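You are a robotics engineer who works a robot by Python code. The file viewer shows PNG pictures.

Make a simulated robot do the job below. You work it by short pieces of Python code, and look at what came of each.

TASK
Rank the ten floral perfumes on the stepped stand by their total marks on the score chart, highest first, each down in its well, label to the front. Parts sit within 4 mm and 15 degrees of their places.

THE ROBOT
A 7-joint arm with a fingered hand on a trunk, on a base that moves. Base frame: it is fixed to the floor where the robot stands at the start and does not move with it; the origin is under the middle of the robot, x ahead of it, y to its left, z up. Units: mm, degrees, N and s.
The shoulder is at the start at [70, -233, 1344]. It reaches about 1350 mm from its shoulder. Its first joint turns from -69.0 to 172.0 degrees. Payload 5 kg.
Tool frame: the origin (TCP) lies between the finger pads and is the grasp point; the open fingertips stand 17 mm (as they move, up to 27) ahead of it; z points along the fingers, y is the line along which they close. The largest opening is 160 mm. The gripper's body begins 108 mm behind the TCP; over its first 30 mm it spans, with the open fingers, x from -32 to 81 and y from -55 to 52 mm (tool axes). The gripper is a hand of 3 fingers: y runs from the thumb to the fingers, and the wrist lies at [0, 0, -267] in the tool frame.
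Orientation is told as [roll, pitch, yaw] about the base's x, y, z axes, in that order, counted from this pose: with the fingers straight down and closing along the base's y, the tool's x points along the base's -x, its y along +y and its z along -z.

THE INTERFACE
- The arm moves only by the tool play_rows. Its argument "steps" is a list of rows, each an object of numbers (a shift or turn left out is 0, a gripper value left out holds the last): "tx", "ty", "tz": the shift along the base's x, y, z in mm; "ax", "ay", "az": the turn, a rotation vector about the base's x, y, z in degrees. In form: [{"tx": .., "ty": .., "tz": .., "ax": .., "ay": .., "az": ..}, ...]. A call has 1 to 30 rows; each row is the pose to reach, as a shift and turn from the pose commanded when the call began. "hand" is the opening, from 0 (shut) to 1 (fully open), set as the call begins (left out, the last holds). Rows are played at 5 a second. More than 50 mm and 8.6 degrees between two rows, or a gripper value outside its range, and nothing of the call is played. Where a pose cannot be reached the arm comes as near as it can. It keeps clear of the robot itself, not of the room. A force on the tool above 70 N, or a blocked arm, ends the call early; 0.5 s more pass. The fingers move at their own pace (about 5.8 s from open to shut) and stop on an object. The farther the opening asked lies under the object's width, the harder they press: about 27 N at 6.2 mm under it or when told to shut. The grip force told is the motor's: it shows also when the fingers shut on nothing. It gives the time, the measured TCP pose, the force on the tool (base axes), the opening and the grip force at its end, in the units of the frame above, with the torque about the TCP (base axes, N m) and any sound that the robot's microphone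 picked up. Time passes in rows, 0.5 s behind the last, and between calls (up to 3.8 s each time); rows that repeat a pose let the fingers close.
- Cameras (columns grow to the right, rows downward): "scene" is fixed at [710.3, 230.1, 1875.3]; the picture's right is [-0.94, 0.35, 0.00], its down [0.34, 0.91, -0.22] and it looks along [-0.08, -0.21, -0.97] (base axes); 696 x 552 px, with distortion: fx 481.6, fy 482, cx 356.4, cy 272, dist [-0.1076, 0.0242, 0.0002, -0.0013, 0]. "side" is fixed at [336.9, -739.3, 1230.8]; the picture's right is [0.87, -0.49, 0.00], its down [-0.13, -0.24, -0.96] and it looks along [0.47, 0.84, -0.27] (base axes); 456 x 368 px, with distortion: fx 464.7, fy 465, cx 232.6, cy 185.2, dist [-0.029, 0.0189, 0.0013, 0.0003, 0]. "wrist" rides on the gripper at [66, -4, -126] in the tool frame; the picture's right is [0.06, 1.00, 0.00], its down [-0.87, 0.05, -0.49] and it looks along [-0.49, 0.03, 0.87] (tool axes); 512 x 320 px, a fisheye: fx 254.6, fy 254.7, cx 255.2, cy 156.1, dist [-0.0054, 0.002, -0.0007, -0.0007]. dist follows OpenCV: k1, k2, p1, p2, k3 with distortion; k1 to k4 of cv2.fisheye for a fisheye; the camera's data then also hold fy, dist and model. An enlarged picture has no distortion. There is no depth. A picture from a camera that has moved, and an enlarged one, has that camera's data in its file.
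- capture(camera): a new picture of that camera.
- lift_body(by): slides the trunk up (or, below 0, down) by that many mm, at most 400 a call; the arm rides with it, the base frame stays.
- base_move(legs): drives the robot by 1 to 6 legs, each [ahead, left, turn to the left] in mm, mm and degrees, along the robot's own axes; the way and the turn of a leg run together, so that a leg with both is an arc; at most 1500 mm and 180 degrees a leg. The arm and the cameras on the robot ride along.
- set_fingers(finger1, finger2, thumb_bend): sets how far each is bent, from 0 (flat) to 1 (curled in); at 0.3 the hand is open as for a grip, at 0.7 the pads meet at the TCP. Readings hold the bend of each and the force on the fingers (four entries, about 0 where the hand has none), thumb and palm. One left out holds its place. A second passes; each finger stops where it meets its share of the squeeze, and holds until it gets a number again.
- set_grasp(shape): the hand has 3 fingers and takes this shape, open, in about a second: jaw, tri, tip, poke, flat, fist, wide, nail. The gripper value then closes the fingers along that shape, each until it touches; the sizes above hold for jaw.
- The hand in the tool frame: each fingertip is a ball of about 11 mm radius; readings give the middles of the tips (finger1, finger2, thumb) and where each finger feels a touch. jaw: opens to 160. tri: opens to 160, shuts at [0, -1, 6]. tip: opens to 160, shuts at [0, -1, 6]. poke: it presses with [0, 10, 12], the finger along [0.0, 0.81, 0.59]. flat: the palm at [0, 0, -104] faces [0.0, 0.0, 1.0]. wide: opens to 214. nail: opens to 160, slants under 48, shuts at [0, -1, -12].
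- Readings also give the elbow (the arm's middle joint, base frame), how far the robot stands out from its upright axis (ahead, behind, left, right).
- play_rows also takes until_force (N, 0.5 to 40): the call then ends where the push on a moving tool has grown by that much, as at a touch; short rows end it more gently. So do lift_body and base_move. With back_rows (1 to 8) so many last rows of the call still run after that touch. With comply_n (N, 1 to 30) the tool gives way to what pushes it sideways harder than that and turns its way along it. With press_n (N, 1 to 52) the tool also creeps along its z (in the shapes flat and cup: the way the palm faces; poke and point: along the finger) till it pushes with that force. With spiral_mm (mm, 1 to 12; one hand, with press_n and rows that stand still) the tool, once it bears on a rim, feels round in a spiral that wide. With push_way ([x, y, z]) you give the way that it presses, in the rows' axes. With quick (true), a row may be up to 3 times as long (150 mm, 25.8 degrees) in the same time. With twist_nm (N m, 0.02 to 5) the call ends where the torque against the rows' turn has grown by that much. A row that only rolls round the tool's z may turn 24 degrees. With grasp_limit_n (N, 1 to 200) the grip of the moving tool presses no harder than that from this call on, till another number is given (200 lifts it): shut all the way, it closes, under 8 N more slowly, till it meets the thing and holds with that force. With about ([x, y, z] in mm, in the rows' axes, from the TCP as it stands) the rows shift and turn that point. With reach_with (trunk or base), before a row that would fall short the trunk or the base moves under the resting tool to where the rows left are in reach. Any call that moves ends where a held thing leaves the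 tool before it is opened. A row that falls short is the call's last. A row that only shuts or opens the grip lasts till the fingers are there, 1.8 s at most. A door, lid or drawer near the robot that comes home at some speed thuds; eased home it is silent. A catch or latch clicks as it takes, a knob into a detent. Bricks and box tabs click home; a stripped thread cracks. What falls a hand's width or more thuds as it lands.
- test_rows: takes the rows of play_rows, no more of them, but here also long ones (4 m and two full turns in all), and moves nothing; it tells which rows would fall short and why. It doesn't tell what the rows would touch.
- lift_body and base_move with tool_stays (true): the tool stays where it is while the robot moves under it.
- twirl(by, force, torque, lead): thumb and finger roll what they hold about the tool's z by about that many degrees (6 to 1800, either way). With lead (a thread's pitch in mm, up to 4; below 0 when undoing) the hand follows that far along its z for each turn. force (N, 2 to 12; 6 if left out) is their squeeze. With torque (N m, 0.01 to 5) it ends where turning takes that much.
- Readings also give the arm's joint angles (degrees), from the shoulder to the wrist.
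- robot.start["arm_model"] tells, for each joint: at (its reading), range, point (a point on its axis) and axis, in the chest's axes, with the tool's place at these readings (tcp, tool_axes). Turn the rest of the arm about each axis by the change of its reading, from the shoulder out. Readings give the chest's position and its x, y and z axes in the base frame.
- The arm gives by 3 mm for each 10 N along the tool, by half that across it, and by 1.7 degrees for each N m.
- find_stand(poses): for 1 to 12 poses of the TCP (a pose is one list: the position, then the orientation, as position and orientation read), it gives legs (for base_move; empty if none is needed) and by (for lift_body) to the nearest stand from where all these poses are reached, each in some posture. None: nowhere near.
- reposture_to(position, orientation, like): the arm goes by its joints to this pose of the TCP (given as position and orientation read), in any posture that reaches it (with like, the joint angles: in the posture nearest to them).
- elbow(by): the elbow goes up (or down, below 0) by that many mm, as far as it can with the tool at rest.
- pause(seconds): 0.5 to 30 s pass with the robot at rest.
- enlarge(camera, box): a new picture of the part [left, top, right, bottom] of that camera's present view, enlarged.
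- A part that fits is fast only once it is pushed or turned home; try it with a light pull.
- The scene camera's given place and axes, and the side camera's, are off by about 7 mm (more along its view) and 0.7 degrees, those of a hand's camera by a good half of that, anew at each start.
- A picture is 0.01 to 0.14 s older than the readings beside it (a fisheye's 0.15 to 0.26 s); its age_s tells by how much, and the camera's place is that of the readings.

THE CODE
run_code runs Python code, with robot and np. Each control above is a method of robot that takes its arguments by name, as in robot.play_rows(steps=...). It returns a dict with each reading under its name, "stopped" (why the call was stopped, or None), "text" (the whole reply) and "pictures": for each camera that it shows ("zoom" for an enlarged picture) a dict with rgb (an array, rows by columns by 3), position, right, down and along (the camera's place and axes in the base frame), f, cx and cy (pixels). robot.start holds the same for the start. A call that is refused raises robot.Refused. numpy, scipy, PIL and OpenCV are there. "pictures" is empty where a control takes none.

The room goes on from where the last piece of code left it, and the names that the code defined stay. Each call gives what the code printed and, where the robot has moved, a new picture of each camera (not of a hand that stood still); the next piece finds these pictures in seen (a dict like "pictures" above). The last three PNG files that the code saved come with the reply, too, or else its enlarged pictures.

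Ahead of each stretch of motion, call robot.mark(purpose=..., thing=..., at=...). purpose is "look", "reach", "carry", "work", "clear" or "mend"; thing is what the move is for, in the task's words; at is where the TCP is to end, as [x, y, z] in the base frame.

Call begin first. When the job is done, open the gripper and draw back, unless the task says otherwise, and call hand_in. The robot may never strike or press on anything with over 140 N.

Request:
begin()

```text
The code runs in /workdir/runs/start0.
t: 0.0
position: [397.1, 271.0, 1120.7]
orientation: [0.0, 0.1, 0.1]
force: [-0.4, 0.3, 0.0]
wrist_torque: [-0.04, -0.01, -0.02]
grip_width: 160.2
grip_force: 0.1
shape: jaw
bend: [0.3, 0.3, 0.3]
finger forces: [0.0, 0.0, 0.1, 0.0, 0.0, 0.1]
fingertips: [[14.5, 90.4, 7.6], [-15.0, 90.1, 6.8], [-0.5, -91.7, 4.6]]
joint angles: [109.8, -8.9, -86.5, 117.5, -81.1, 17.3, 128.3]
elbow: [585.5, -108.9, 1530.6]
trunk travel left (down, up): [-734.0, 206.0]
robot x, y, heading: [1.2, -0.6, 0.0]
stands out: [690.0, 280.0, 373.0, 313.0]
chest position: [5.3, -1.5, 1343.6]
chest axes: [[1.0, 0.0, -0.004], [0.0, 1.0, 0.0004], [0.004, -0.0004, 1.0]]
at 0 s; pictures: scene, wrist, side
```

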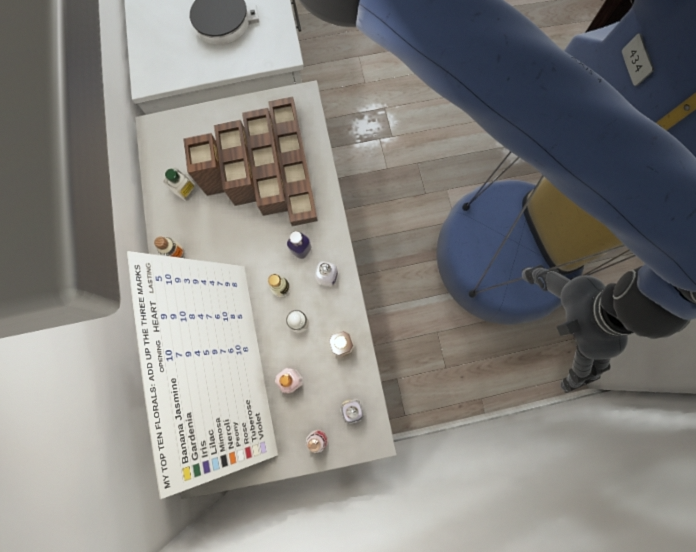

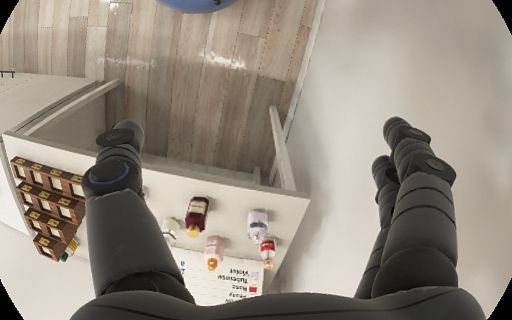

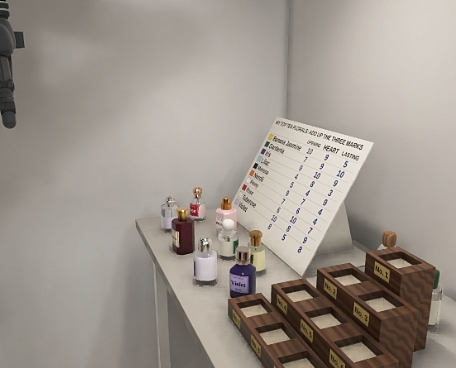

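```python
from PIL import Image
import cv2
print(robot.start.keys())
print(robot.start['arm_model'])
for k,v in robot.start['pictures'].items():
    print(k,{a:b for a,b in v.items() if a!='rgb'})
def zoom(cam,box,name):
    r=robot.enlarge(camera=cam,box=box)
    p=r['pictures']['zoom']
    Image.fromarray(p['rgb']).save(name)
    return p
z1=zoom('scene',[110,230,300,510],'z1.png')
print({a:b for a,b in z1.items() if a!='rgb'},z1['rgb'].shape)
Image.fromarray(z1['rgb']).rotate(-90,expand=True).save('z1.png')
z2=zoom('side',[230,105,390,285],'z2.png')
z3=zoom('side',[145,175,285,305],'z3.png')
```

```text
dict_keys(['stopped', 'text', 't', 'position', 'orientation', 'force', 'wrist_torque', 'grip_width', 'grip_force', 'shape', 'bend', 'finger forces', 'fingertips', 'joint angles', 'elbow', 'trunk travel left (down, up)', 'robot x, y, heading', 'stands out', 'chest position', 'chest axes', 'pictures', 'arm_model'])
{'at': [109.76, -8.9, -86.51, 117.49, -81.09, 17.26, 128.35], 'range': [[-66.0, 170.0], [-23.0, 147.0], [-147.0, 147.0], [2.0, 144.0], [-84.0, 84.0], [-115.0, 115.0], [-172.0, 172.0]], 'point': [[64.7, -144.7, 0.9], [64.7, -232.6, 0.9], [221.1, -206.6, 57.8], [579.9, -108.5, 190.7], [363.8, 254.6, 137.5], [386.4, 271.9, 47.6], [386.7, 271.8, -7.4]], 'axis': [[0.0, -1.0, 0.0004], [0.3419, -0.0004, -0.9398], [0.9285, 0.1548, 0.3377], [-0.3324, -0.0597, 0.9413], [0.7471, 0.5924, 0.3014], [-0.6202, 0.7844, -0.0046], [0.0067, -0.0005, -1.0]], 'slides': [False, False, False, False, False, False, False], 'tcp': [388.2, 271.7, -219.1], 'tool_axes': [[-1.0, 0.0003, -0.0067], [0.0003, 1.0, -0.0005], [0.0067, -0.0005, -1.0]]}
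scene {'position': array([ 710.3,  230.1, 1875.3]), 'right': array([-0.9353,  0.3538,  0.    ]), 'down': array([ 0.3449,  0.9116, -0.2236]), 'along': array([-0.0791, -0.2092, -0.9747]), 'f': 481.6, 'cx': 356.4, 'cy': 272.0, 'fy': 482.0, 'dist': array([-0.1076,  0.0242,  0.0002, -0.0013,  0.    ]), 'model': 'radial', 'age_s': 0.05}
wrist {'position': array([ 332.4,  266.7, 1248.2]), 'right': array([-0.0618,  0.9981,  0.    ]), 'down': array([0.8689, 0.0538, 0.4921]), 'along': array([ 0.4911,  0.0304, -0.8706]), 'f': 254.6, 'cx': 255.2, 'cy': 156.1, 'fy': 254.7, 'dist': array([-0.0054,  0.002 , -0.0007, -0.0007]), 'model': 'fisheye', 'age_s': 0.21}
side {'position': array([ 336.9, -739.3, 1230.8]), 'right': array([ 0.8699, -0.4932,  0.    ]), 'down': array([-0.1336, -0.2357, -0.9626]), 'along': array([ 0.4748,  0.8374, -0.2709]), 'f': 464.7, 'cx': 232.6, 'cy': 185.2, 'fy': 465.0, 'dist': array([-0.029 ,  0.0189,  0.0013,  0.0003,  0.    ]), 'model': 'radial', 'age_s': 0.048}
{'position': array([ 710.3,  230.1, 1875.3]), 'right': array([-0.9353,  0.3538,  0.    ]), 'down': array([ 0.3449,  0.9116, -0.2236]), 'along': array([-0.0791, -0.2092, -0.9747]), 'f': 900.5, 'cx': 643.1, 'cy': 80.6, 'age_s': 0.05} (549, 696, 3)
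at 0 s; pictures: z1.png, z2.png, z3.png
```

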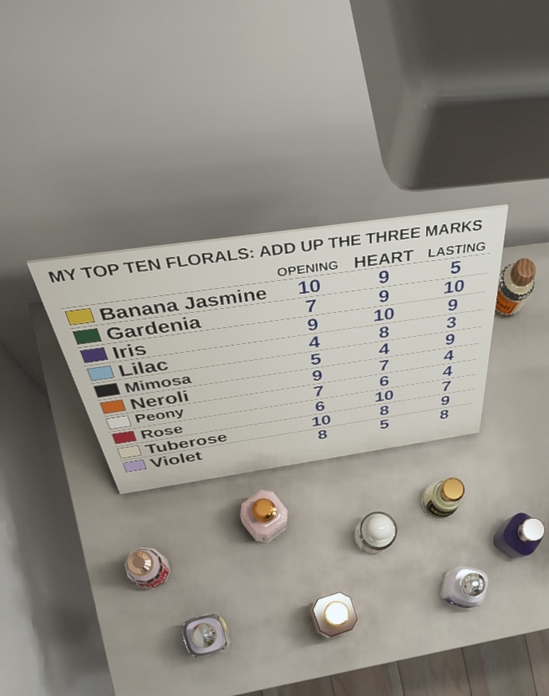

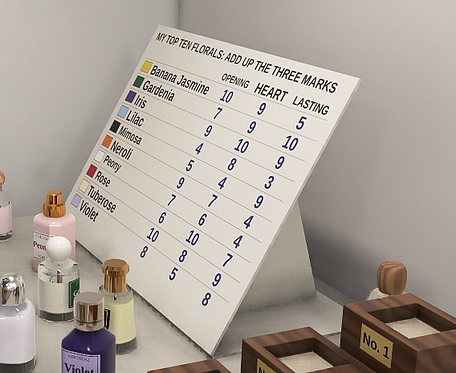

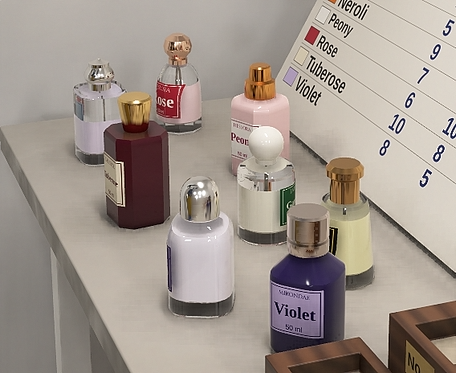

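```python
z1=zoom('scene',[130,250,270,380],'z1.png')
Image.fromarray(z1['rgb']).rotate(-90,expand=True).save('z1.png')
z2=zoom('scene',[145,85,335,265],'z2.png')
z3=zoom('side',[220,220,456,368],'z3.png')
Image.fromarray(z3['rgb']).resize((912,746),Image.LANCZOS).save('z3.png')
```

```text
at 0 s; pictures: z1.png, z2.png, z3.png
```

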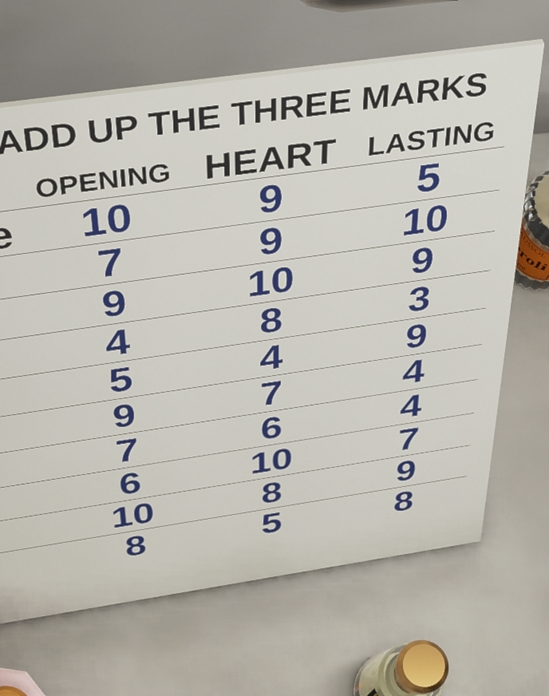

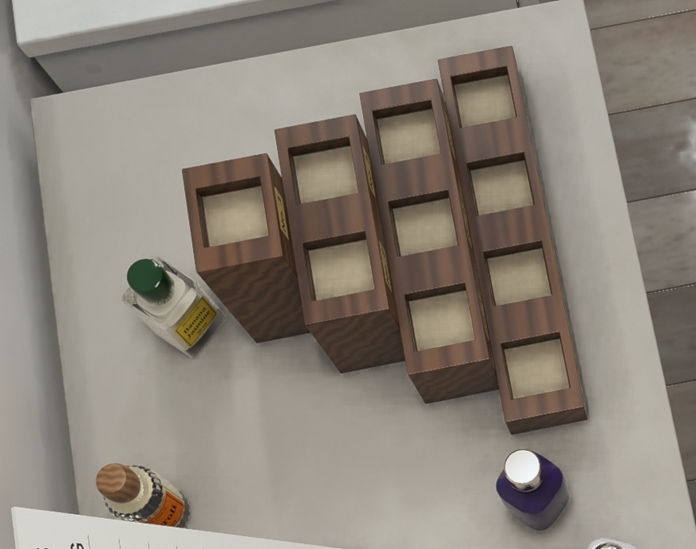

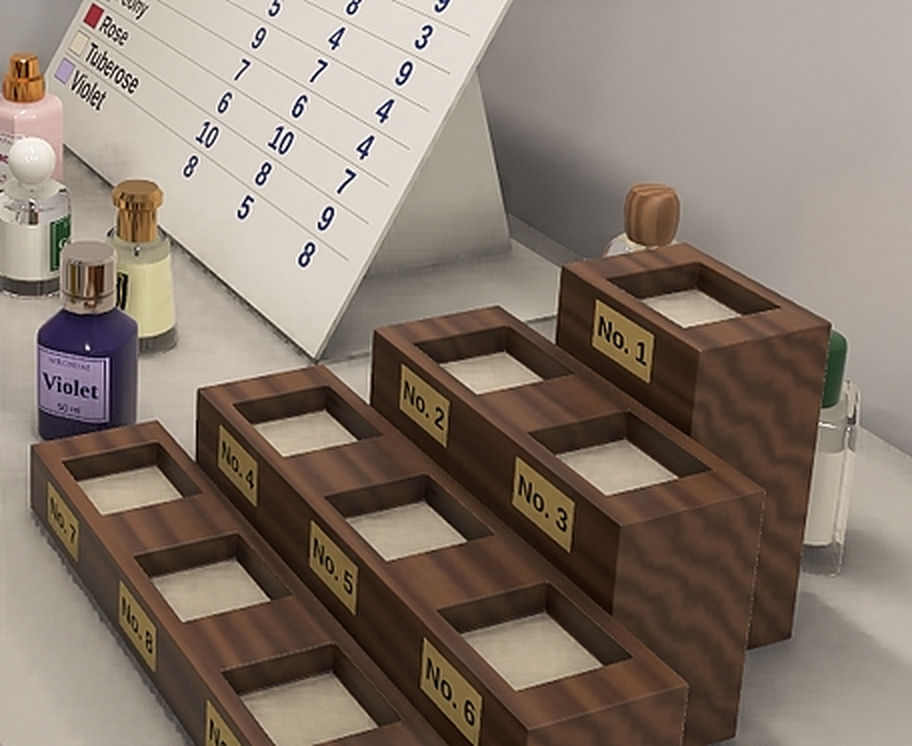

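```python
def zoom(cam,box,name,scale=1):
    r=robot.enlarge(camera=cam,box=box)
    p=r['pictures']['zoom']
    im=Image.fromarray(p['rgb'])
    if scale!=1: im=im.resize((int(im.width*scale),int(im.height*scale)),Image.LANCZOS)
    if name: im.save(name)
    return p
w1=zoom('wrist',[140,180,300,280],'z1.png',2)
w2=zoom('wrist',[0,145,130,270],'z2.png',2)
s3=zoom('scene',[255,220,375,340],'z3.png',1.5)
for p in (w1,w2,s3): print({a:b for a,b in p.items() if a!='rgb'},p['rgb'].shape)
```

```text
{'position': array([ 332.4,  266.7, 1248.2]), 'right': array([-0.0618,  0.9981,  0.    ]), 'down': array([0.8689, 0.0538, 0.4921]), 'along': array([ 0.4911,  0.0304, -0.8706]), 'f': 702.4, 'cx': 375.7, 'cy': 20.4, 'age_s': 0.21} (512, 512, 3)
{'position': array([ 332.4,  266.7, 1248.2]), 'right': array([-0.0618,  0.9981,  0.    ]), 'down': array([0.8689, 0.0538, 0.4921]), 'along': array([ 0.4911,  0.0304, -0.8706]), 'f': 400.3, 'cx': 726.6, 'cy': 107.6, 'age_s': 0.21} (512, 512, 3)
{'position': array([ 710.3,  230.1, 1875.3]), 'right': array([-0.9353,  0.3538,  0.    ]), 'down': array([ 0.3449,  0.9116, -0.2236]), 'along': array([-0.0791, -0.2092, -0.9747]), 'f': 2191.6, 'cx': 537.6, 'cy': 237.8, 'age_s': 0.05} (549, 696, 3)
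at 0 s; pictures: z1.png, z2.png, z3.png
```

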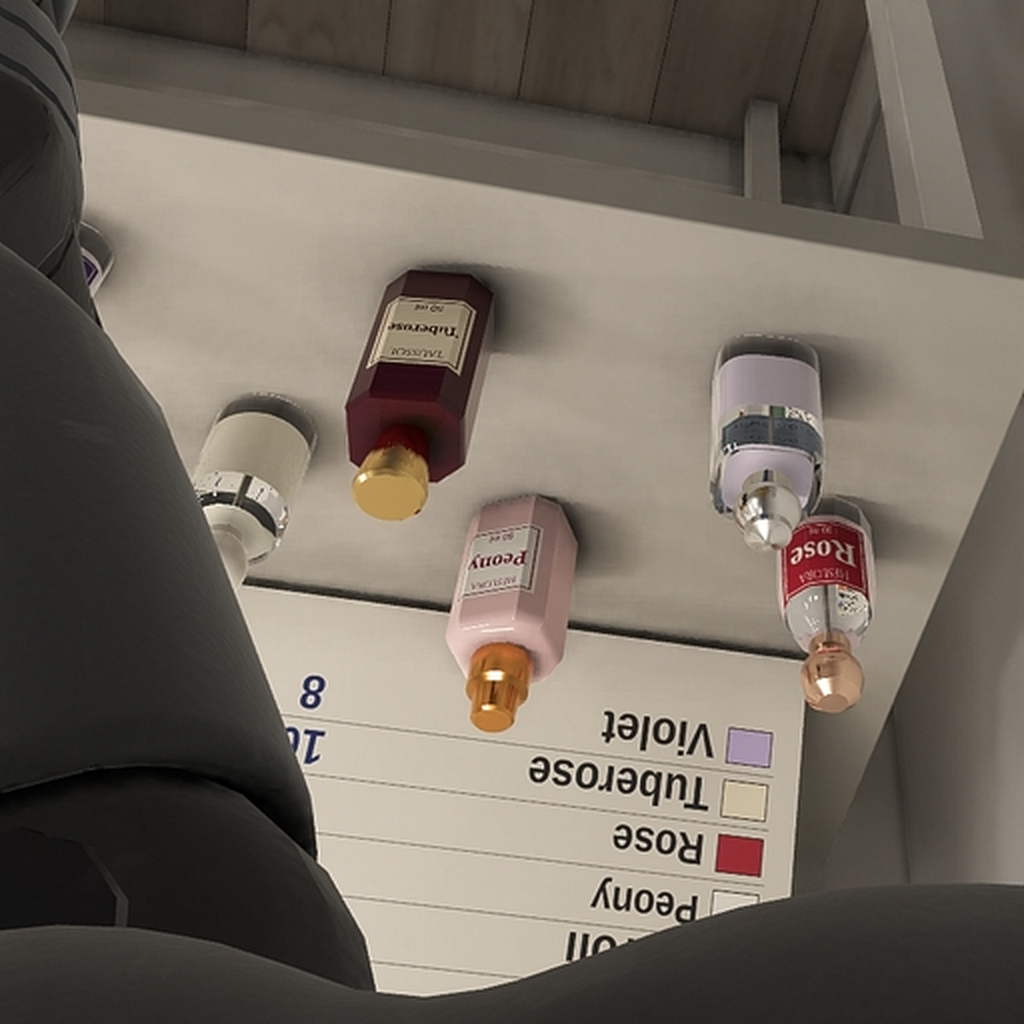

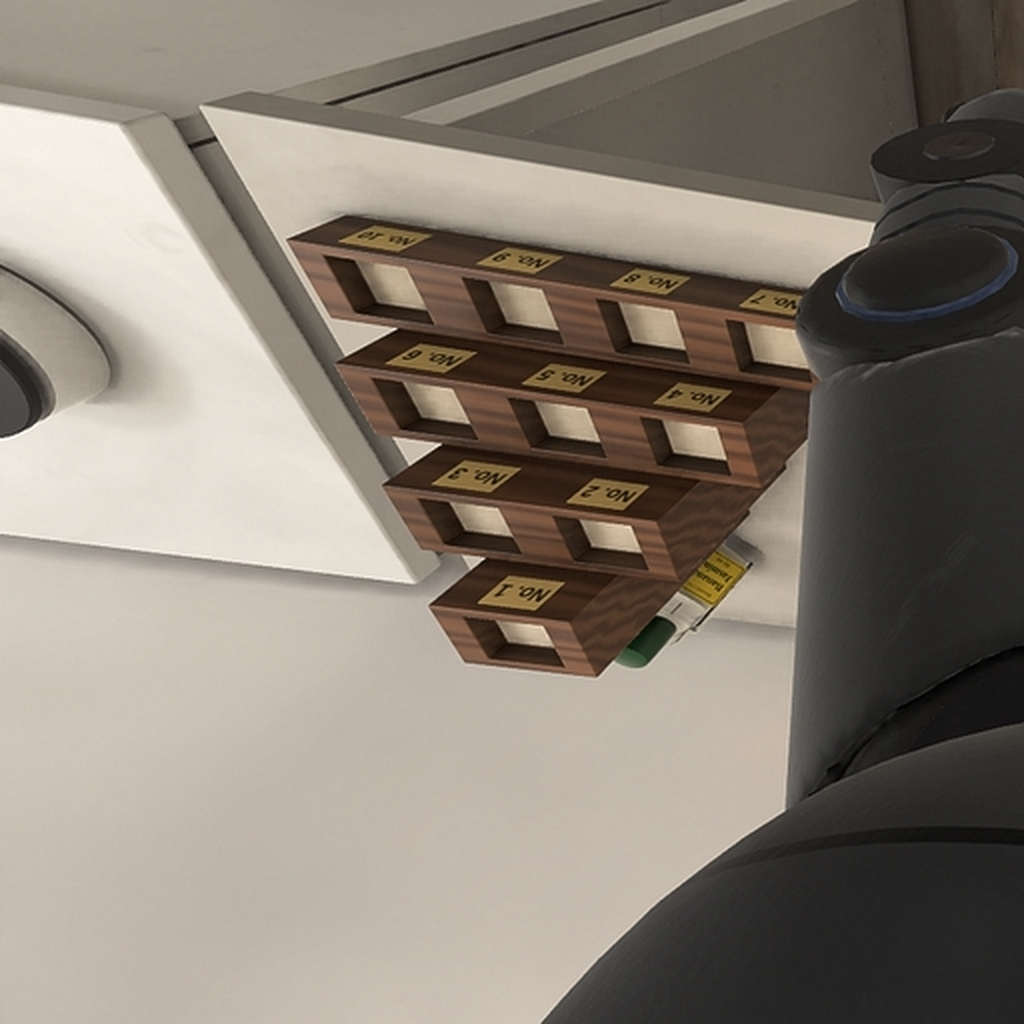

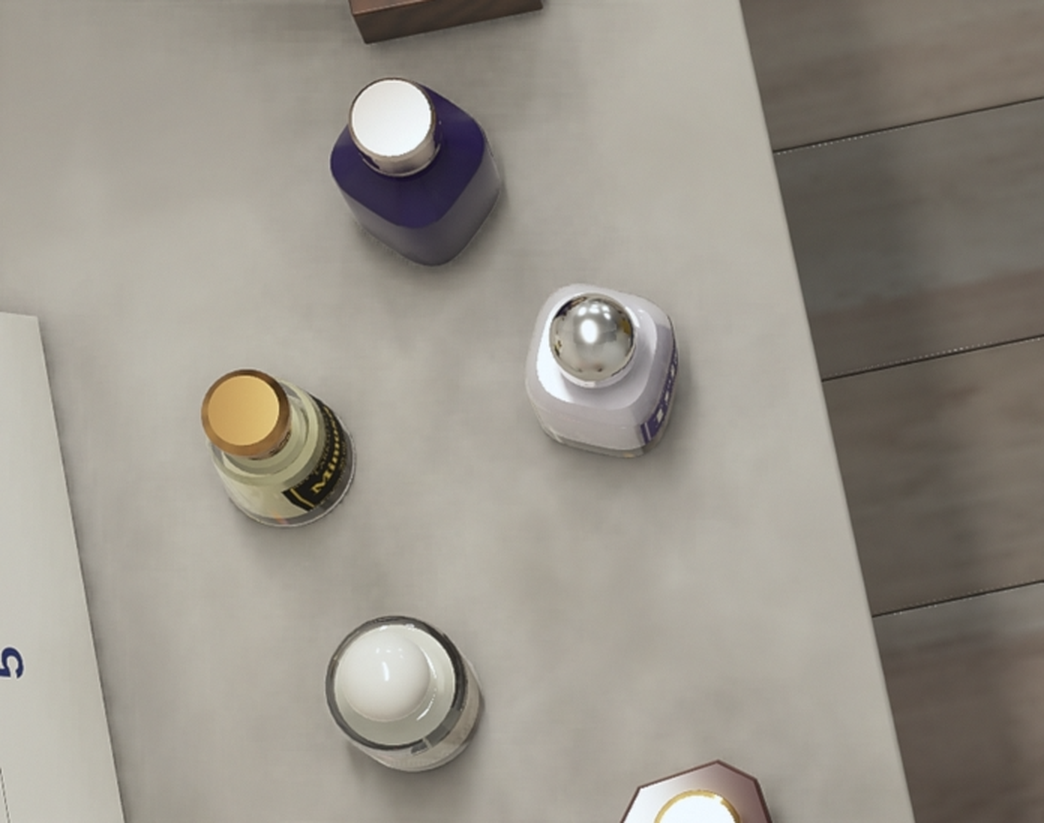

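```python
from scipy.spatial.transform import Rotation as Rot
from scipy.optimize import least_squares
np.set_printoptions(precision=2,suppress=True,linewidth=150)
def camR(p):
    M=np.array([p['right'],p['down'],p['along']],float).T
    u,s,vt=np.linalg.svd(M); return u@vt
def nrm(p,uv,scale=1):
    u=(uv[0]+0.5)/scale-0.5; v=(uv[1]+0.5)/scale-0.5
    return np.array([(u-p['cx'])/p['f'],(v-p['cy'])/p['f'],1.0])
def ray(p,uv,scale=1):
    d=camR(p)@nrm(p,uv,scale); return np.array(p['position'],float),d/np.linalg.norm(d)
def tri(rays):
    A=np.zeros((3,3));b=np.zeros(3)
    for o,d in rays:
        M=np.eye(3)-np.outer(d,d);A+=M;b+=M@o
    X=np.linalg.solve(A,b)
    return X,[np.linalg.norm(np.cross(X-o,d)) for o,d in rays]
def onz(r,z):
    o,d=r; return o+d*(z-o[2])/d[2]
SC={'1BR':(182,169),'1FR':(267,154),'1FL':(282,259),'1BL':(196,274),'2BR':(275,130),'2FR':(356,115),'2FL':(386,309),'2BL':(305,324),'3BR':(360,94),'3FR':(437,79),'3FL':(489,358),'3BL':(410,375),'4BR':(438,60),'4FR':(513,46),'4FL':(584,406),'4BL':(506,422)}
SD={'1FL':(560,265),'1BL':(686,242),'1BR':(831,322),'1FR':(699,351),'2FL':(372,329),'2BL':(498,306),'2BR':(765,490),'2FR':(620,526),'3FL':(197,388),'3BL':(324,365),'3BR':(688,685),'3FR':(529,731),'4FL':(31,446),'4BL':(157,421)}
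WR={'1FR':(429,605),'1FL':(572,622),'1BL':(598,677),'1BR':(464,662),'2FR':(383,485),'2FL':(654,520),'2BL':(677,581),'2BR':(420,548),'3FR':(336,362),'3FL':(742,421),'3BL':(759,488),'3BR':(379,434),'4FR':(287,239),'4BR':(334,319)}
for k in SC:
    rs=[ray(z2,SC[k])]
    if k in SD: rs.append(ray(z3,SD[k],2))
    if k in WR: rs.append(ray(w2,WR[k],2))
    X,e=tri(rs); print(k,X,np.array(e))
a=zoom('scene',[265,320,385,470],'z1.png',1.5)
b=zoom('side',[150,180,245,262],'z2.png',2)
c=zoom('side',[185,212,280,302],'z3.png',2)
s4,d1,d2=a,b,c
```

```text
1BR [ 883.21 -363.49  941.58] [15.36  3.83 14.08]
1FR [ 823.58 -354.42  940.65] [15.11  3.46 14.27]
1FL [ 836.75 -273.65  939.61] [14.19  3.26 13.46]
1BL [ 896.55 -283.69  940.34] [14.19  3.33 13.35]
2BR [ 816.36 -392.79  906.9 ] [15.34  3.47 14.45]
2FR [ 756.85 -383.6   906.4 ] [15.64  3.15 15.09]
2FL [ 781.03 -228.27  905.42] [13.79  3.53 13.18]
2BL [ 840.3  -237.53  906.09] [14.05  3.02 13.39]
3BR [ 750.3  -421.53  872.19] [16.26  3.15 15.58]
3FR [ 690.27 -413.22  871.9 ] [16.1   3.32 15.71]
3FL [ 725.57 -180.48  870.86] [14.3   2.94 14.25]
3BL [ 785.43 -189.44  871.37] [13.5   2.1  13.39]
4BR [ 686.91 -462.37  827.46] [15.86 15.86]
4FR [ 625.07 -454.11  826.44] [15.56 15.56]
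4FL [ 665.62 -143.2   845.3 ] [0.43 0.43]
4BL [ 724.95 -151.72  845.3 ] [0.45 0.45]
at 0 s; pictures: z1.png, z2.png, z3.png
```

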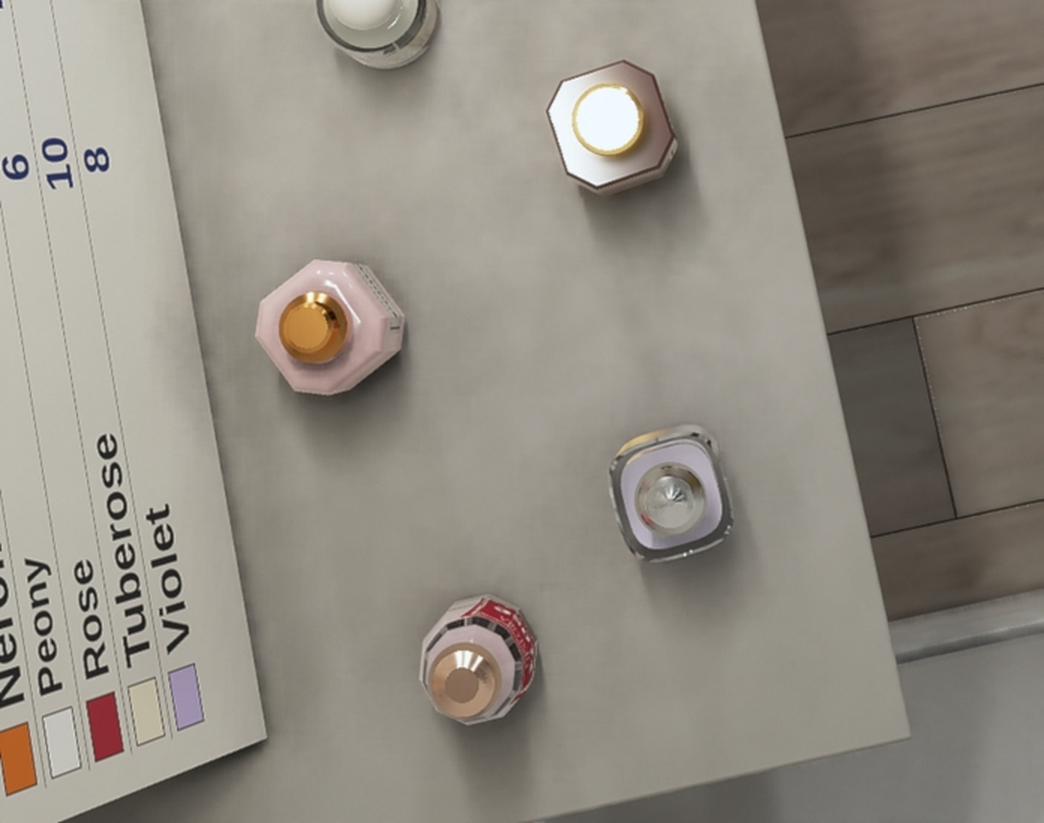

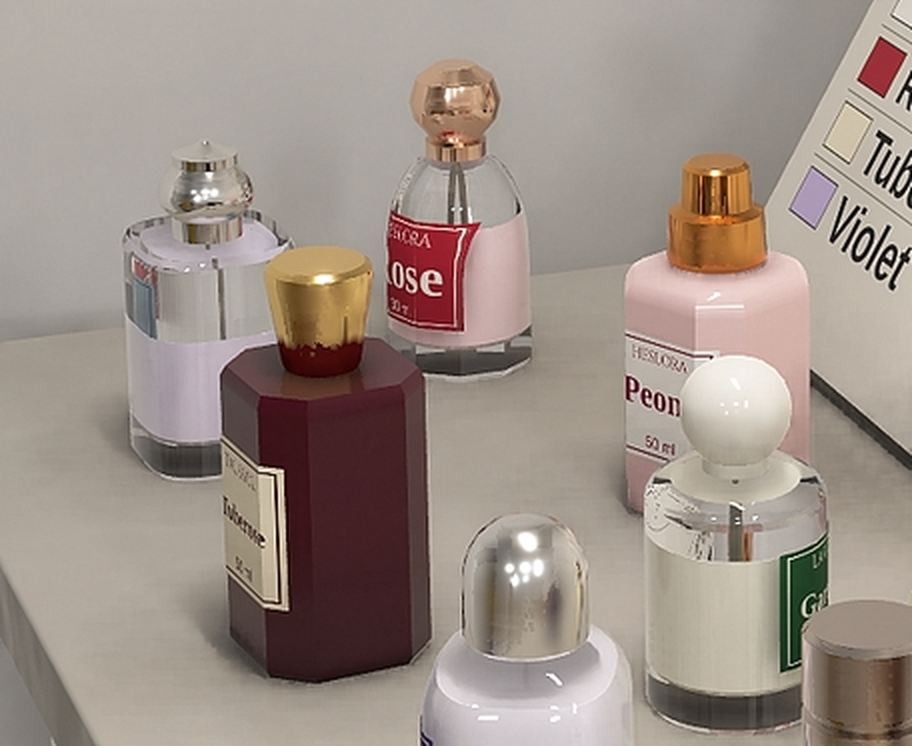

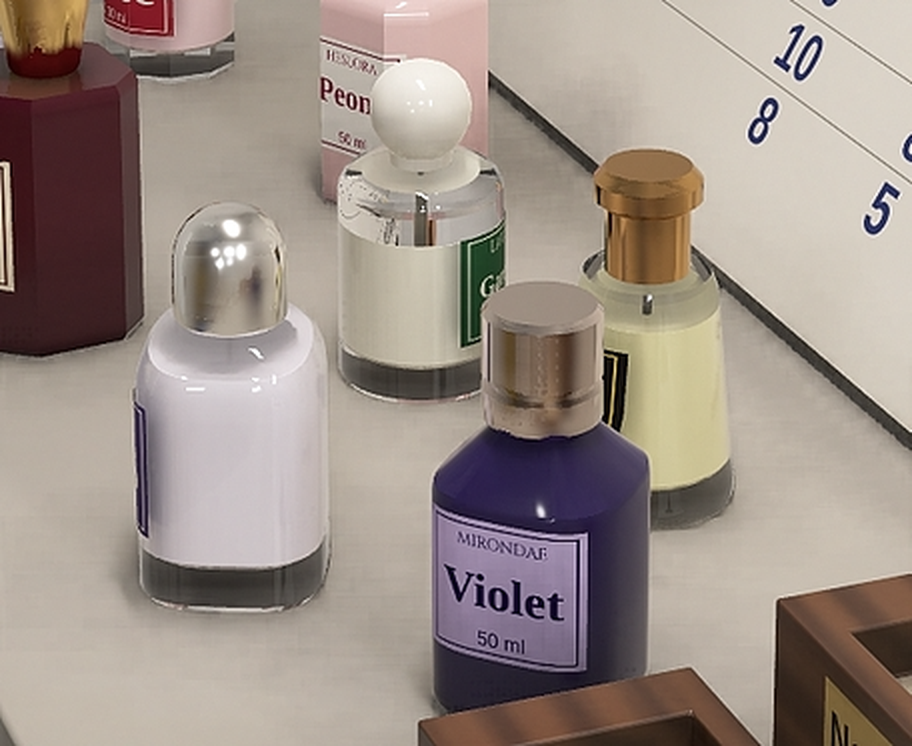

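```python
a=zoom('scene',[0,0,348,400],'z1.png',1.3)
b=zoom('scene',[505,250,696,400],'z2.png',1.5)
c=zoom('side',[0,0,456,368],'z3.png',2)
sh=b
```

```text
at 0 s; pictures: z1.png, z2.png, z3.png
```

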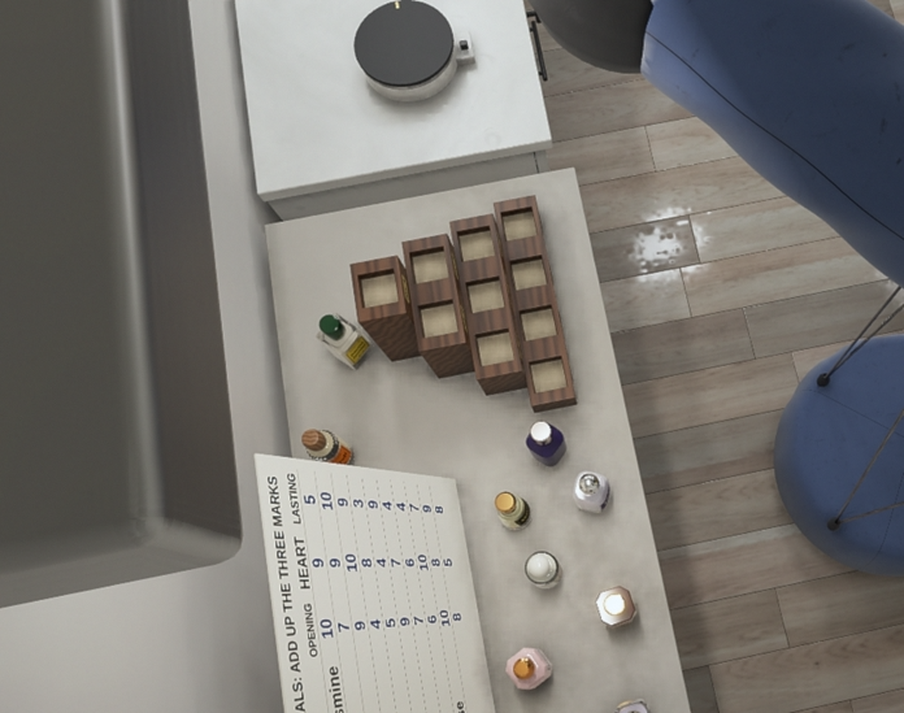

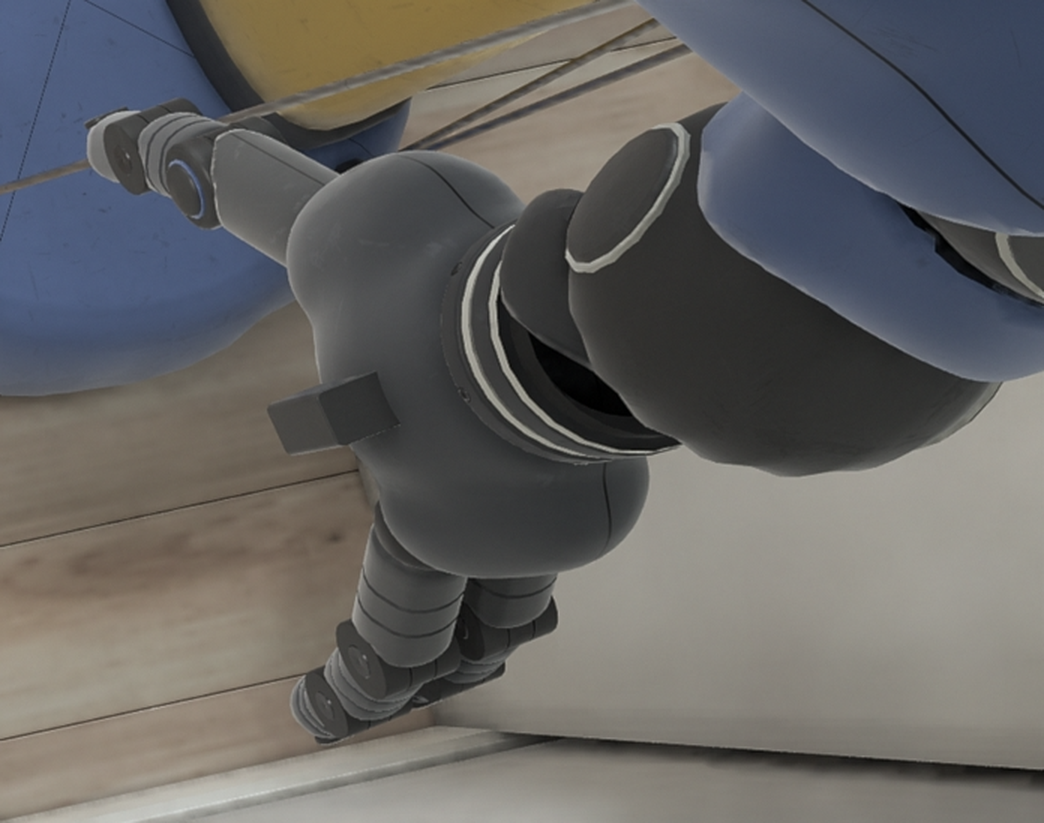

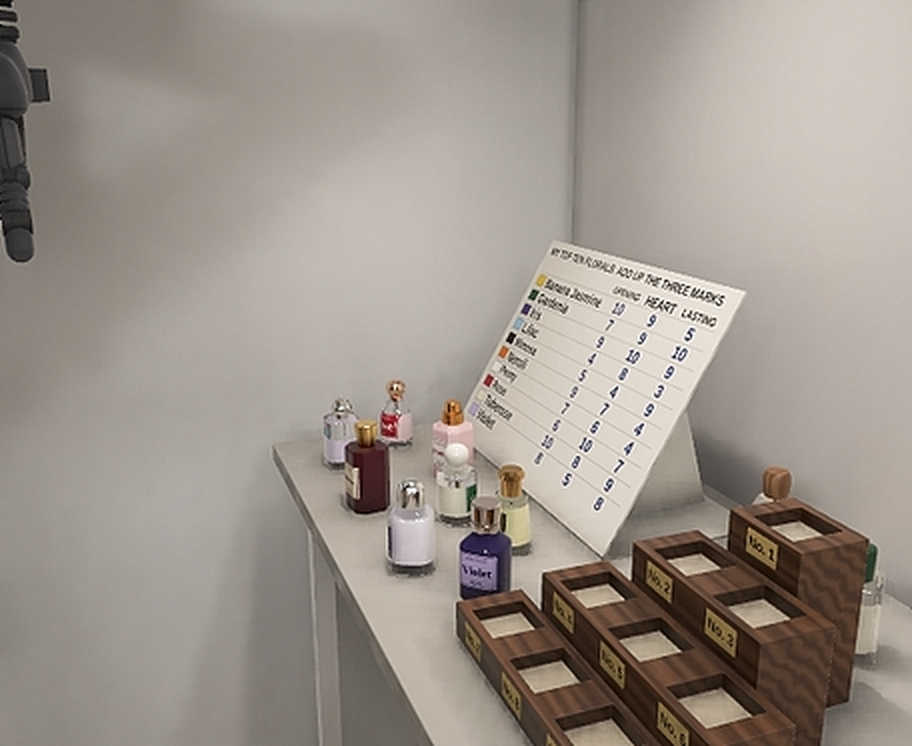

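```python
sa,sd_full=a,c
def tiles(specs,name,size=340,cols=3):
    out=[];ims=[]
    for cam,(u,v),h in specs:
        W,H={'scene':(696,552),'side':(456,368),'wrist':(512,320)}[cam]
        box=[max(0,u-h),max(0,v-h),min(W,u+h),min(H,v+h)]
        p=zoom(cam,box,None)
        im=p['rgb'];hh,ww=im.shape[:2];s=min(hh,ww);x0=(ww-s)//2;y0=(hh-s)//2
        k=size/s
        q=dict(p);q['f']=p['f']*k
        i=len(out);ox=(i%cols)*size;oy=(i//cols)*size
        q['cx']=(p['cx']-x0+0.5)*k-0.5+ox;q['cy']=(p['cy']-y0+0.5)*k-0.5+oy;q['cam']=cam
        ims.append(np.array(Image.fromarray(im[y0:y0+s,x0:x0+s]).resize((size,size),Image.LANCZOS)))
        out.append(q)
    rows=(len(ims)+cols-1)//cols
    M=np.zeros((rows*size,cols*size,3),np.uint8)
    for i,im in enumerate(ims): M[(i//cols)*size:(i//cols+1)*size,(i%cols)*size:(i%cols+1)*size]=im
    Image.fromarray(M).save(name)
    return out
T1=tiles([('scene',(128,251),20),('scene',(160,498),20),('scene',(530,275),20),('side',(277,117),20),('side',(373,142),20),('side',(136,220),20),('side',(20,115),20),('wrist',(310,198),20),('wrist',(20,140),20)],'z1.png')
T2=tiles([('wrist',(125,140),30),('wrist',(395,145),40),('scene',(178,183),25),('scene',(168,247),25)],'z2.png',size=500,cols=2)
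T3=tiles([('side',(390,245),25),('side',(425,300),31),('wrist',(258,222),22),('wrist',(268,250),22)],'z3.png',size=500,cols=2)
```

```text
at 0 s; pictures: z1.png, z2.png, z3.png
```

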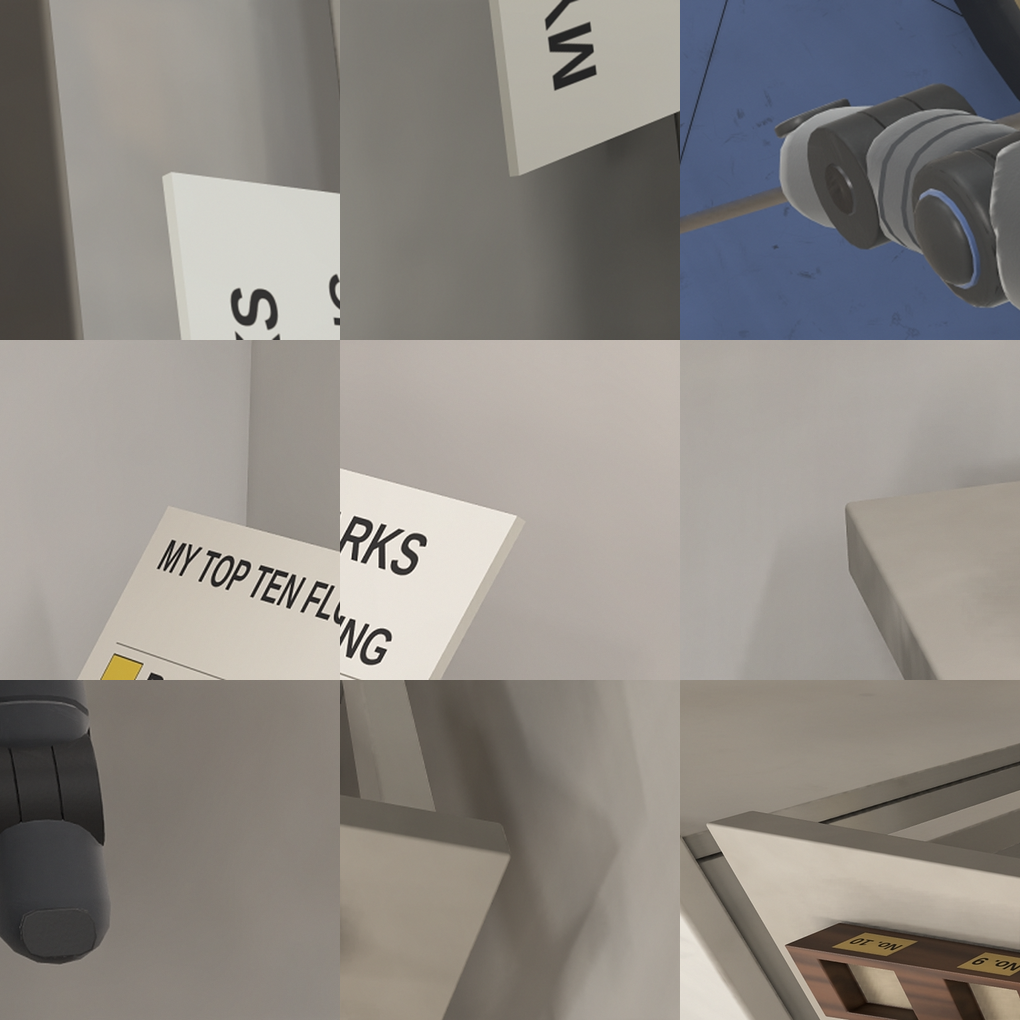

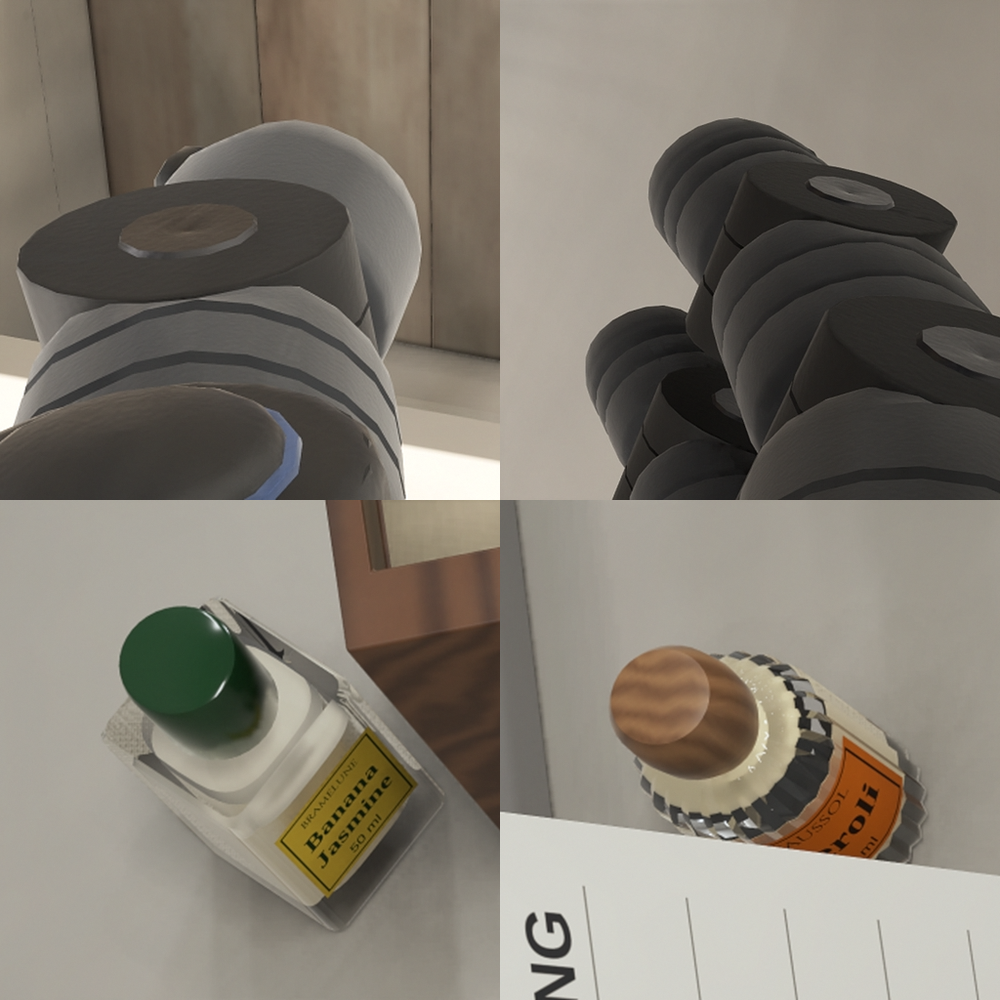

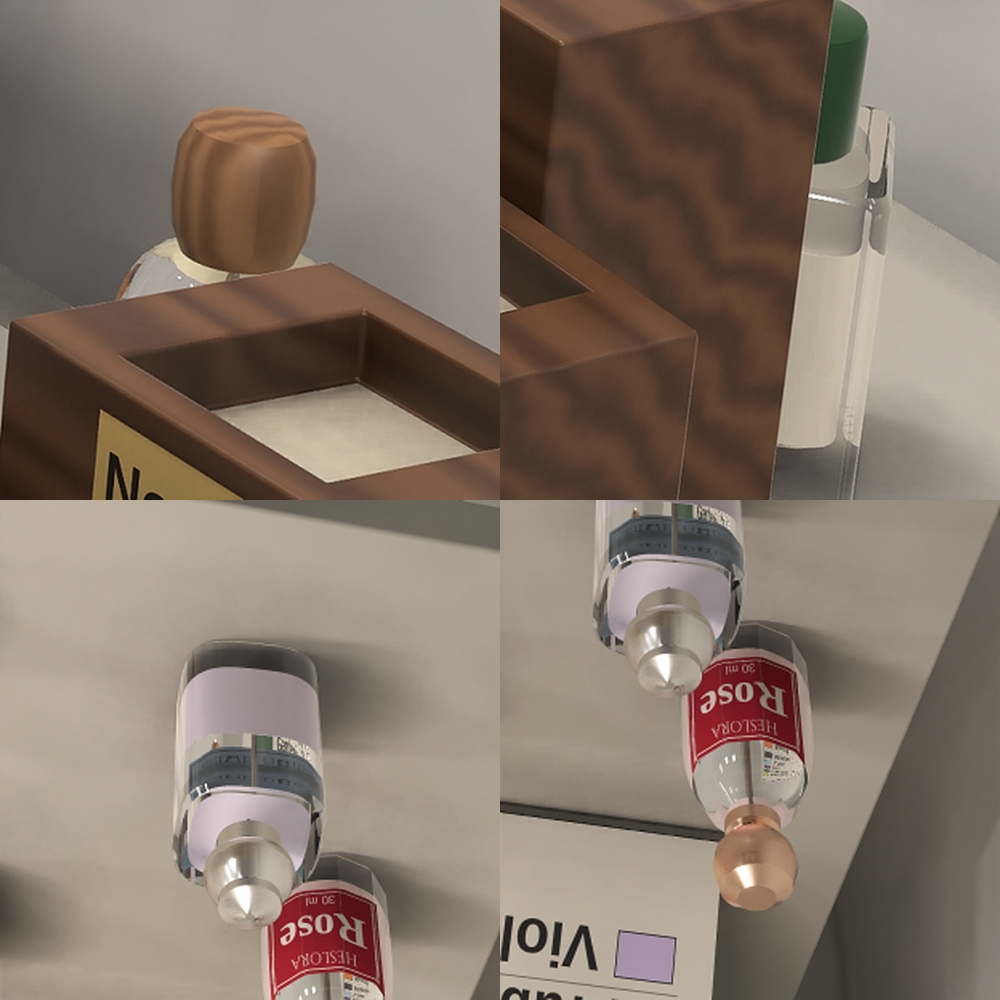

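```python
OBS=[]
def ob(cam,p,name,uv,scale=1,sig=1.2):
    n=nrm(p,uv,scale)
    OBS.append(dict(cam=cam,R=camR(p),o=np.array(p['position'],float),n=n,name=name,sig=sig/(p['f']*scale)))
for k,v in SC.items(): ob('scene',z2,k,v,1,1.0)
for k,v in SD.items(): ob('side',z3,k,v,2,1.5)
for k,v in WR.items(): ob('wrist',w2,k,v,2,1.5)
ob('scene',z2,'tBR',(32,99));ob('scene',sa,'tFR',(574,168),1.3);ob('scene',s4,'tFL',(910,737),1.5,3)
ob('side',T1[5],'tFL',(847,505),1,4);ob('wrist',T1[7],'tFL',(510,856),1,3);ob('wrist',w2,'tFR',(200,107),2,2)
ob('scene',s4,'cBL',(266,739),1.5,2);ob('wrist',w1,'cBL',(803,660),2,2)
ob('scene',s3,'cBR',(38,316),1.5,2);ob('side',z3,'cBR',(314,357),2,2.5)
ob('scene',T1[0],'cTR',(172,173),1,2);ob('scene',T1[1],'cTL',(520,176),1,2);ob('side',T1[3],'cTL',(169,507),1,2);ob('side',T1[4],'cTR',(517,516),1,2)
# cap tops
ob('scene',s4,'Tuberose',(608,119),1.5,2);ob('side',d1,'Tuberose',(319,262),2,2);ob('wrist',w1,'Tuberose',(389,493),2,1.5)
ob('scene',s4,'Peony',(308,329),1.5,2);ob('side',d1,'Peony',(717,162),2,2);ob('wrist',w1,'Peony',(492,717),2,1.5)
ob('scene',s4,'Rose',(462,685),1.5,2);ob('side',d1,'Rose',(455,63),2,2);ob('wrist',T3[3],'Rose',(755,897),1,2)
ob('scene',s4,'Lilac',(671,500),1.5,3);ob('side',d1,'Lilac',(205,141),2,2);ob('wrist',T3[2],'Lilac',(249,915),1,3)
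ob('scene',s3,'Violet',(391,118),1.5,2);ob('side',d2,'Violet',(544,305),2,2)
ob('scene',s3,'Mimosa',(244,410),1.5,2);ob('side',d2,'Mimosa',(649,165),2,2)
ob('scene',s3,'GardeniaC',(383,674),1.5,2);ob('side',d2,'GardeniaC',(421,109),2,2)
ob('scene',s3,'IrisC',(591,334),1.5,3);ob('side',d2,'IrisC',(229,259),2,3)
ob('scene',T2[3],'Neroli',(660,695),1,2);ob('side',T3[0],'Neroli',(249,128),1,3)
ob('scene',z2,'b4FL',(588,420));ob('scene',z2,'b4BL',(511,434));ob('scene',z2,'b3BL',(426,403));ob('scene',z2,'b2BL',(341,373));ob('scene',z2,'b1BL',(257,342))
ob('side',z3,'b1BR',(791,637),2,2);ob('side',z3,'b2BR',(737,738),2,2)
FIX={}
R0=np.diag([-1.,1,-1])
def toolR(ori): return Rot.from_euler('xyz',ori,degrees=True).as_matrix()@R0
st=robot.start
FIX['thumb0']=np.array(st['position'])+toolR(st['orientation'])@np.array(st['fingertips'][2])
FIX['f10']=np.array(st['position'])+toolR(st['orientation'])@np.array(st['fingertips'][0])
FIX['f20']=np.array(st['position'])+toolR(st['orientation'])@np.array(st['fingertips'][1])
ob('side',T1[6],'thumb0',(54,908),1,6)
CI={'scene':0,'side':1,'wrist':2}
import re
def standpt(s,name):
    x,y,z,yaw,D,h,P,E,zt,Wd,dep=s
    c,sn=np.cos(np.radians(yaw)),np.sin(np.radians(yaw))
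    m=re.match(r'^(b?)([1-4])([FB])([LR])$',name)
    if m:
        n=int(m[2]);a=(4-n)*D+(-D/2 if m[3]=='F' else D/2);b=(n*P+E)/2*(1 if m[4]=='L' else -1)
        return np.array([x+c*a-sn*b,y+sn*a+c*b,zt if m[1] else z+(4-n)*h])
    m=re.match(r'^([wv])(\d+)([FB]?)([LR]?)$',name)
    if m:
        k=int(m[2]);n=1 if k==1 else 2 if k<4 else 3 if k<7 else 4;i=k-{1:1,2:2,3:4,4:7}[n]
        a=(4-n)*D+{'F':-1,'B':1,'':0}[m[3]]*Wd/2;b=((n-1)/2-i)*P+{'L':1,'R':-1,'':0}[m[4]]*Wd/2
        return np.array([x+c*a-sn*b,y+sn*a+c*b,z+(4-n)*h-(dep if m[1]=='v' else 0)])
    return None
S=np.array([670,-300,838,-8.6,60,34,78,4,800,48,15.]);CAM=np.zeros((3,6));PTS={}
def BA(verbose=True):
    global S,CAM,PTS
    names=sorted({o['name'] for o in OBS if standpt(S,o['name']) is None and o['name'] not in FIX})
    x0=[CAM.ravel(),S]
    for n in names:
        if n in PTS: x0.append(PTS[n]);continue
        rs=[(o['o'],o['R']@o['n']/np.linalg.norm(o['n'])) for o in OBS if o['name']==n]
        x0.append(tri(rs)[0] if len(rs)>1 else onz(rs[0],800))
    x0=np.concatenate(x0)
    def res(x):
        C=x[:18].reshape(3,6);s=x[18:29];P={n:x[29+3*i:32+3*i] for i,n in enumerate(names)}
        dR=[Rot.from_rotvec(np.radians(c[3:])).as_matrix() for c in C]
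        r=[]
        for o in OBS:
            X=P.get(o['name']);X=FIX.get(o['name']) if X is None else X;X=standpt(s,o['name']) if X is None else X
            i=CI[o['cam']];q=dR[i].T@(o['R'].T@(X-o['o'])-C[i,:3])
            r+=list((q[:2]/q[2]-o['n'][:2])/o['sig'])
        for i,k in enumerate([1,1,0.55]): r+=list(C[i]/(k*np.array([4.5,4.5,8,.45,.45,.45])))
        for n in names:
            if n[0]=='t': r.append((P[n][2]-s[8])/0.5)
        r+=[(s[9]-48)/5,(s[10]-15)/5]
        return np.array(r)
    sol=least_squares(res,x0,loss='soft_l1',f_scale=2,x_scale='jac')
    x=sol.x;CAM=x[:18].reshape(3,6);S=x[18:29];PTS={n:x[29+3*i:32+3*i] for i,n in enumerate(names)}
    cov=np.linalg.pinv(sol.jac.T@sol.jac);sd=np.sqrt(np.diag(cov))
    if verbose:
        print('CAM',CAM);print('S',S);print('sd',sd[18:29])
        for n in names: print(n,PTS[n])
        r=res(x)[:2*len(OBS)].reshape(-1,2)
        print('rms',np.sqrt((r**2).mean()),[(o['cam'],o['name'],e) for o,e in zip(OBS,r) if np.abs(e).max()>2.5])
BA()
def cp(p,cam):
    c=CAM[CI[cam]];R=camR(p);return np.array(p['position'],float)+R@c[:3],R@Rot.from_rotvec(np.radians(c[3:])).as_matrix()
def cray(p,cam,uv,scale=1):
    o,R=cp(p,cam);d=R@nrm(p,uv,scale);return o,d/np.linalg.norm(d)
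def proj(p,cam,X,scale=1):
    o,R=cp(p,cam);q=(np.atleast_2d(X)-o)@R
    uv=q[:,:2]/q[:,2:]*p['f']+[p['cx'],p['cy']]
    return (uv+0.5)*scale-0.5
print(proj(T2[0],'wrist',FIX['thumb0']),proj(T2[1],'wrist',[FIX['f10'],FIX['f20']]),proj(T1[2],'scene',FIX['thumb0']))
```

```text
CAM [[ 2.08  5.59  7.62 -0.78 -0.36 -0.14]
 [-0.71 -1.19 -7.72 -0.25  0.23  0.25]
 [-0.7   0.2  -9.57  0.06  0.1   0.06]]
S [ 682.7  -288.25  830.04   -8.73   61.89   35.11   77.67    3.47  798.74   48.     15.  ]
sd [2.36 3.86 2.51 0.19 0.41 0.28 0.55 0.66 2.87 5.   5.  ]
GardeniaC [794.15  79.49 873.71]
IrisC [699.82   3.55 879.46]
Lilac [748.49 297.88 889.76]
Mimosa [807.16  -9.92 886.03]
Neroli [1011.01 -171.97  899.07]
Peony [851.77 193.36 895.26]
Rose [840.73 330.98 890.29]
Tuberose [722.06 160.84 899.11]
Violet [735.13 -79.76 891.65]
cBL [930.66 330.87 803.52]
cBR [869.14 -84.33 804.74]
cTL [1078.81  310.41 1062.53]
cTR [1017.8  -105.9  1063.53]
tBR [1016.39 -554.47  798.74]
tFL [694.84 419.8  798.62]
tFR [ 556.12 -482.62  798.74]
rms 0.6702032078575058 [('scene', '1FL', array([ 1.27, -3.07])), ('scene', '2FL', array([ 3.28, -0.24]))]
[[230.23 236.06]] [[695.73 182.03]
 [629.23 361.15]] [[831.36 145.8 ]]
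at 0 s; pictures: none, as the robot has not moved
```

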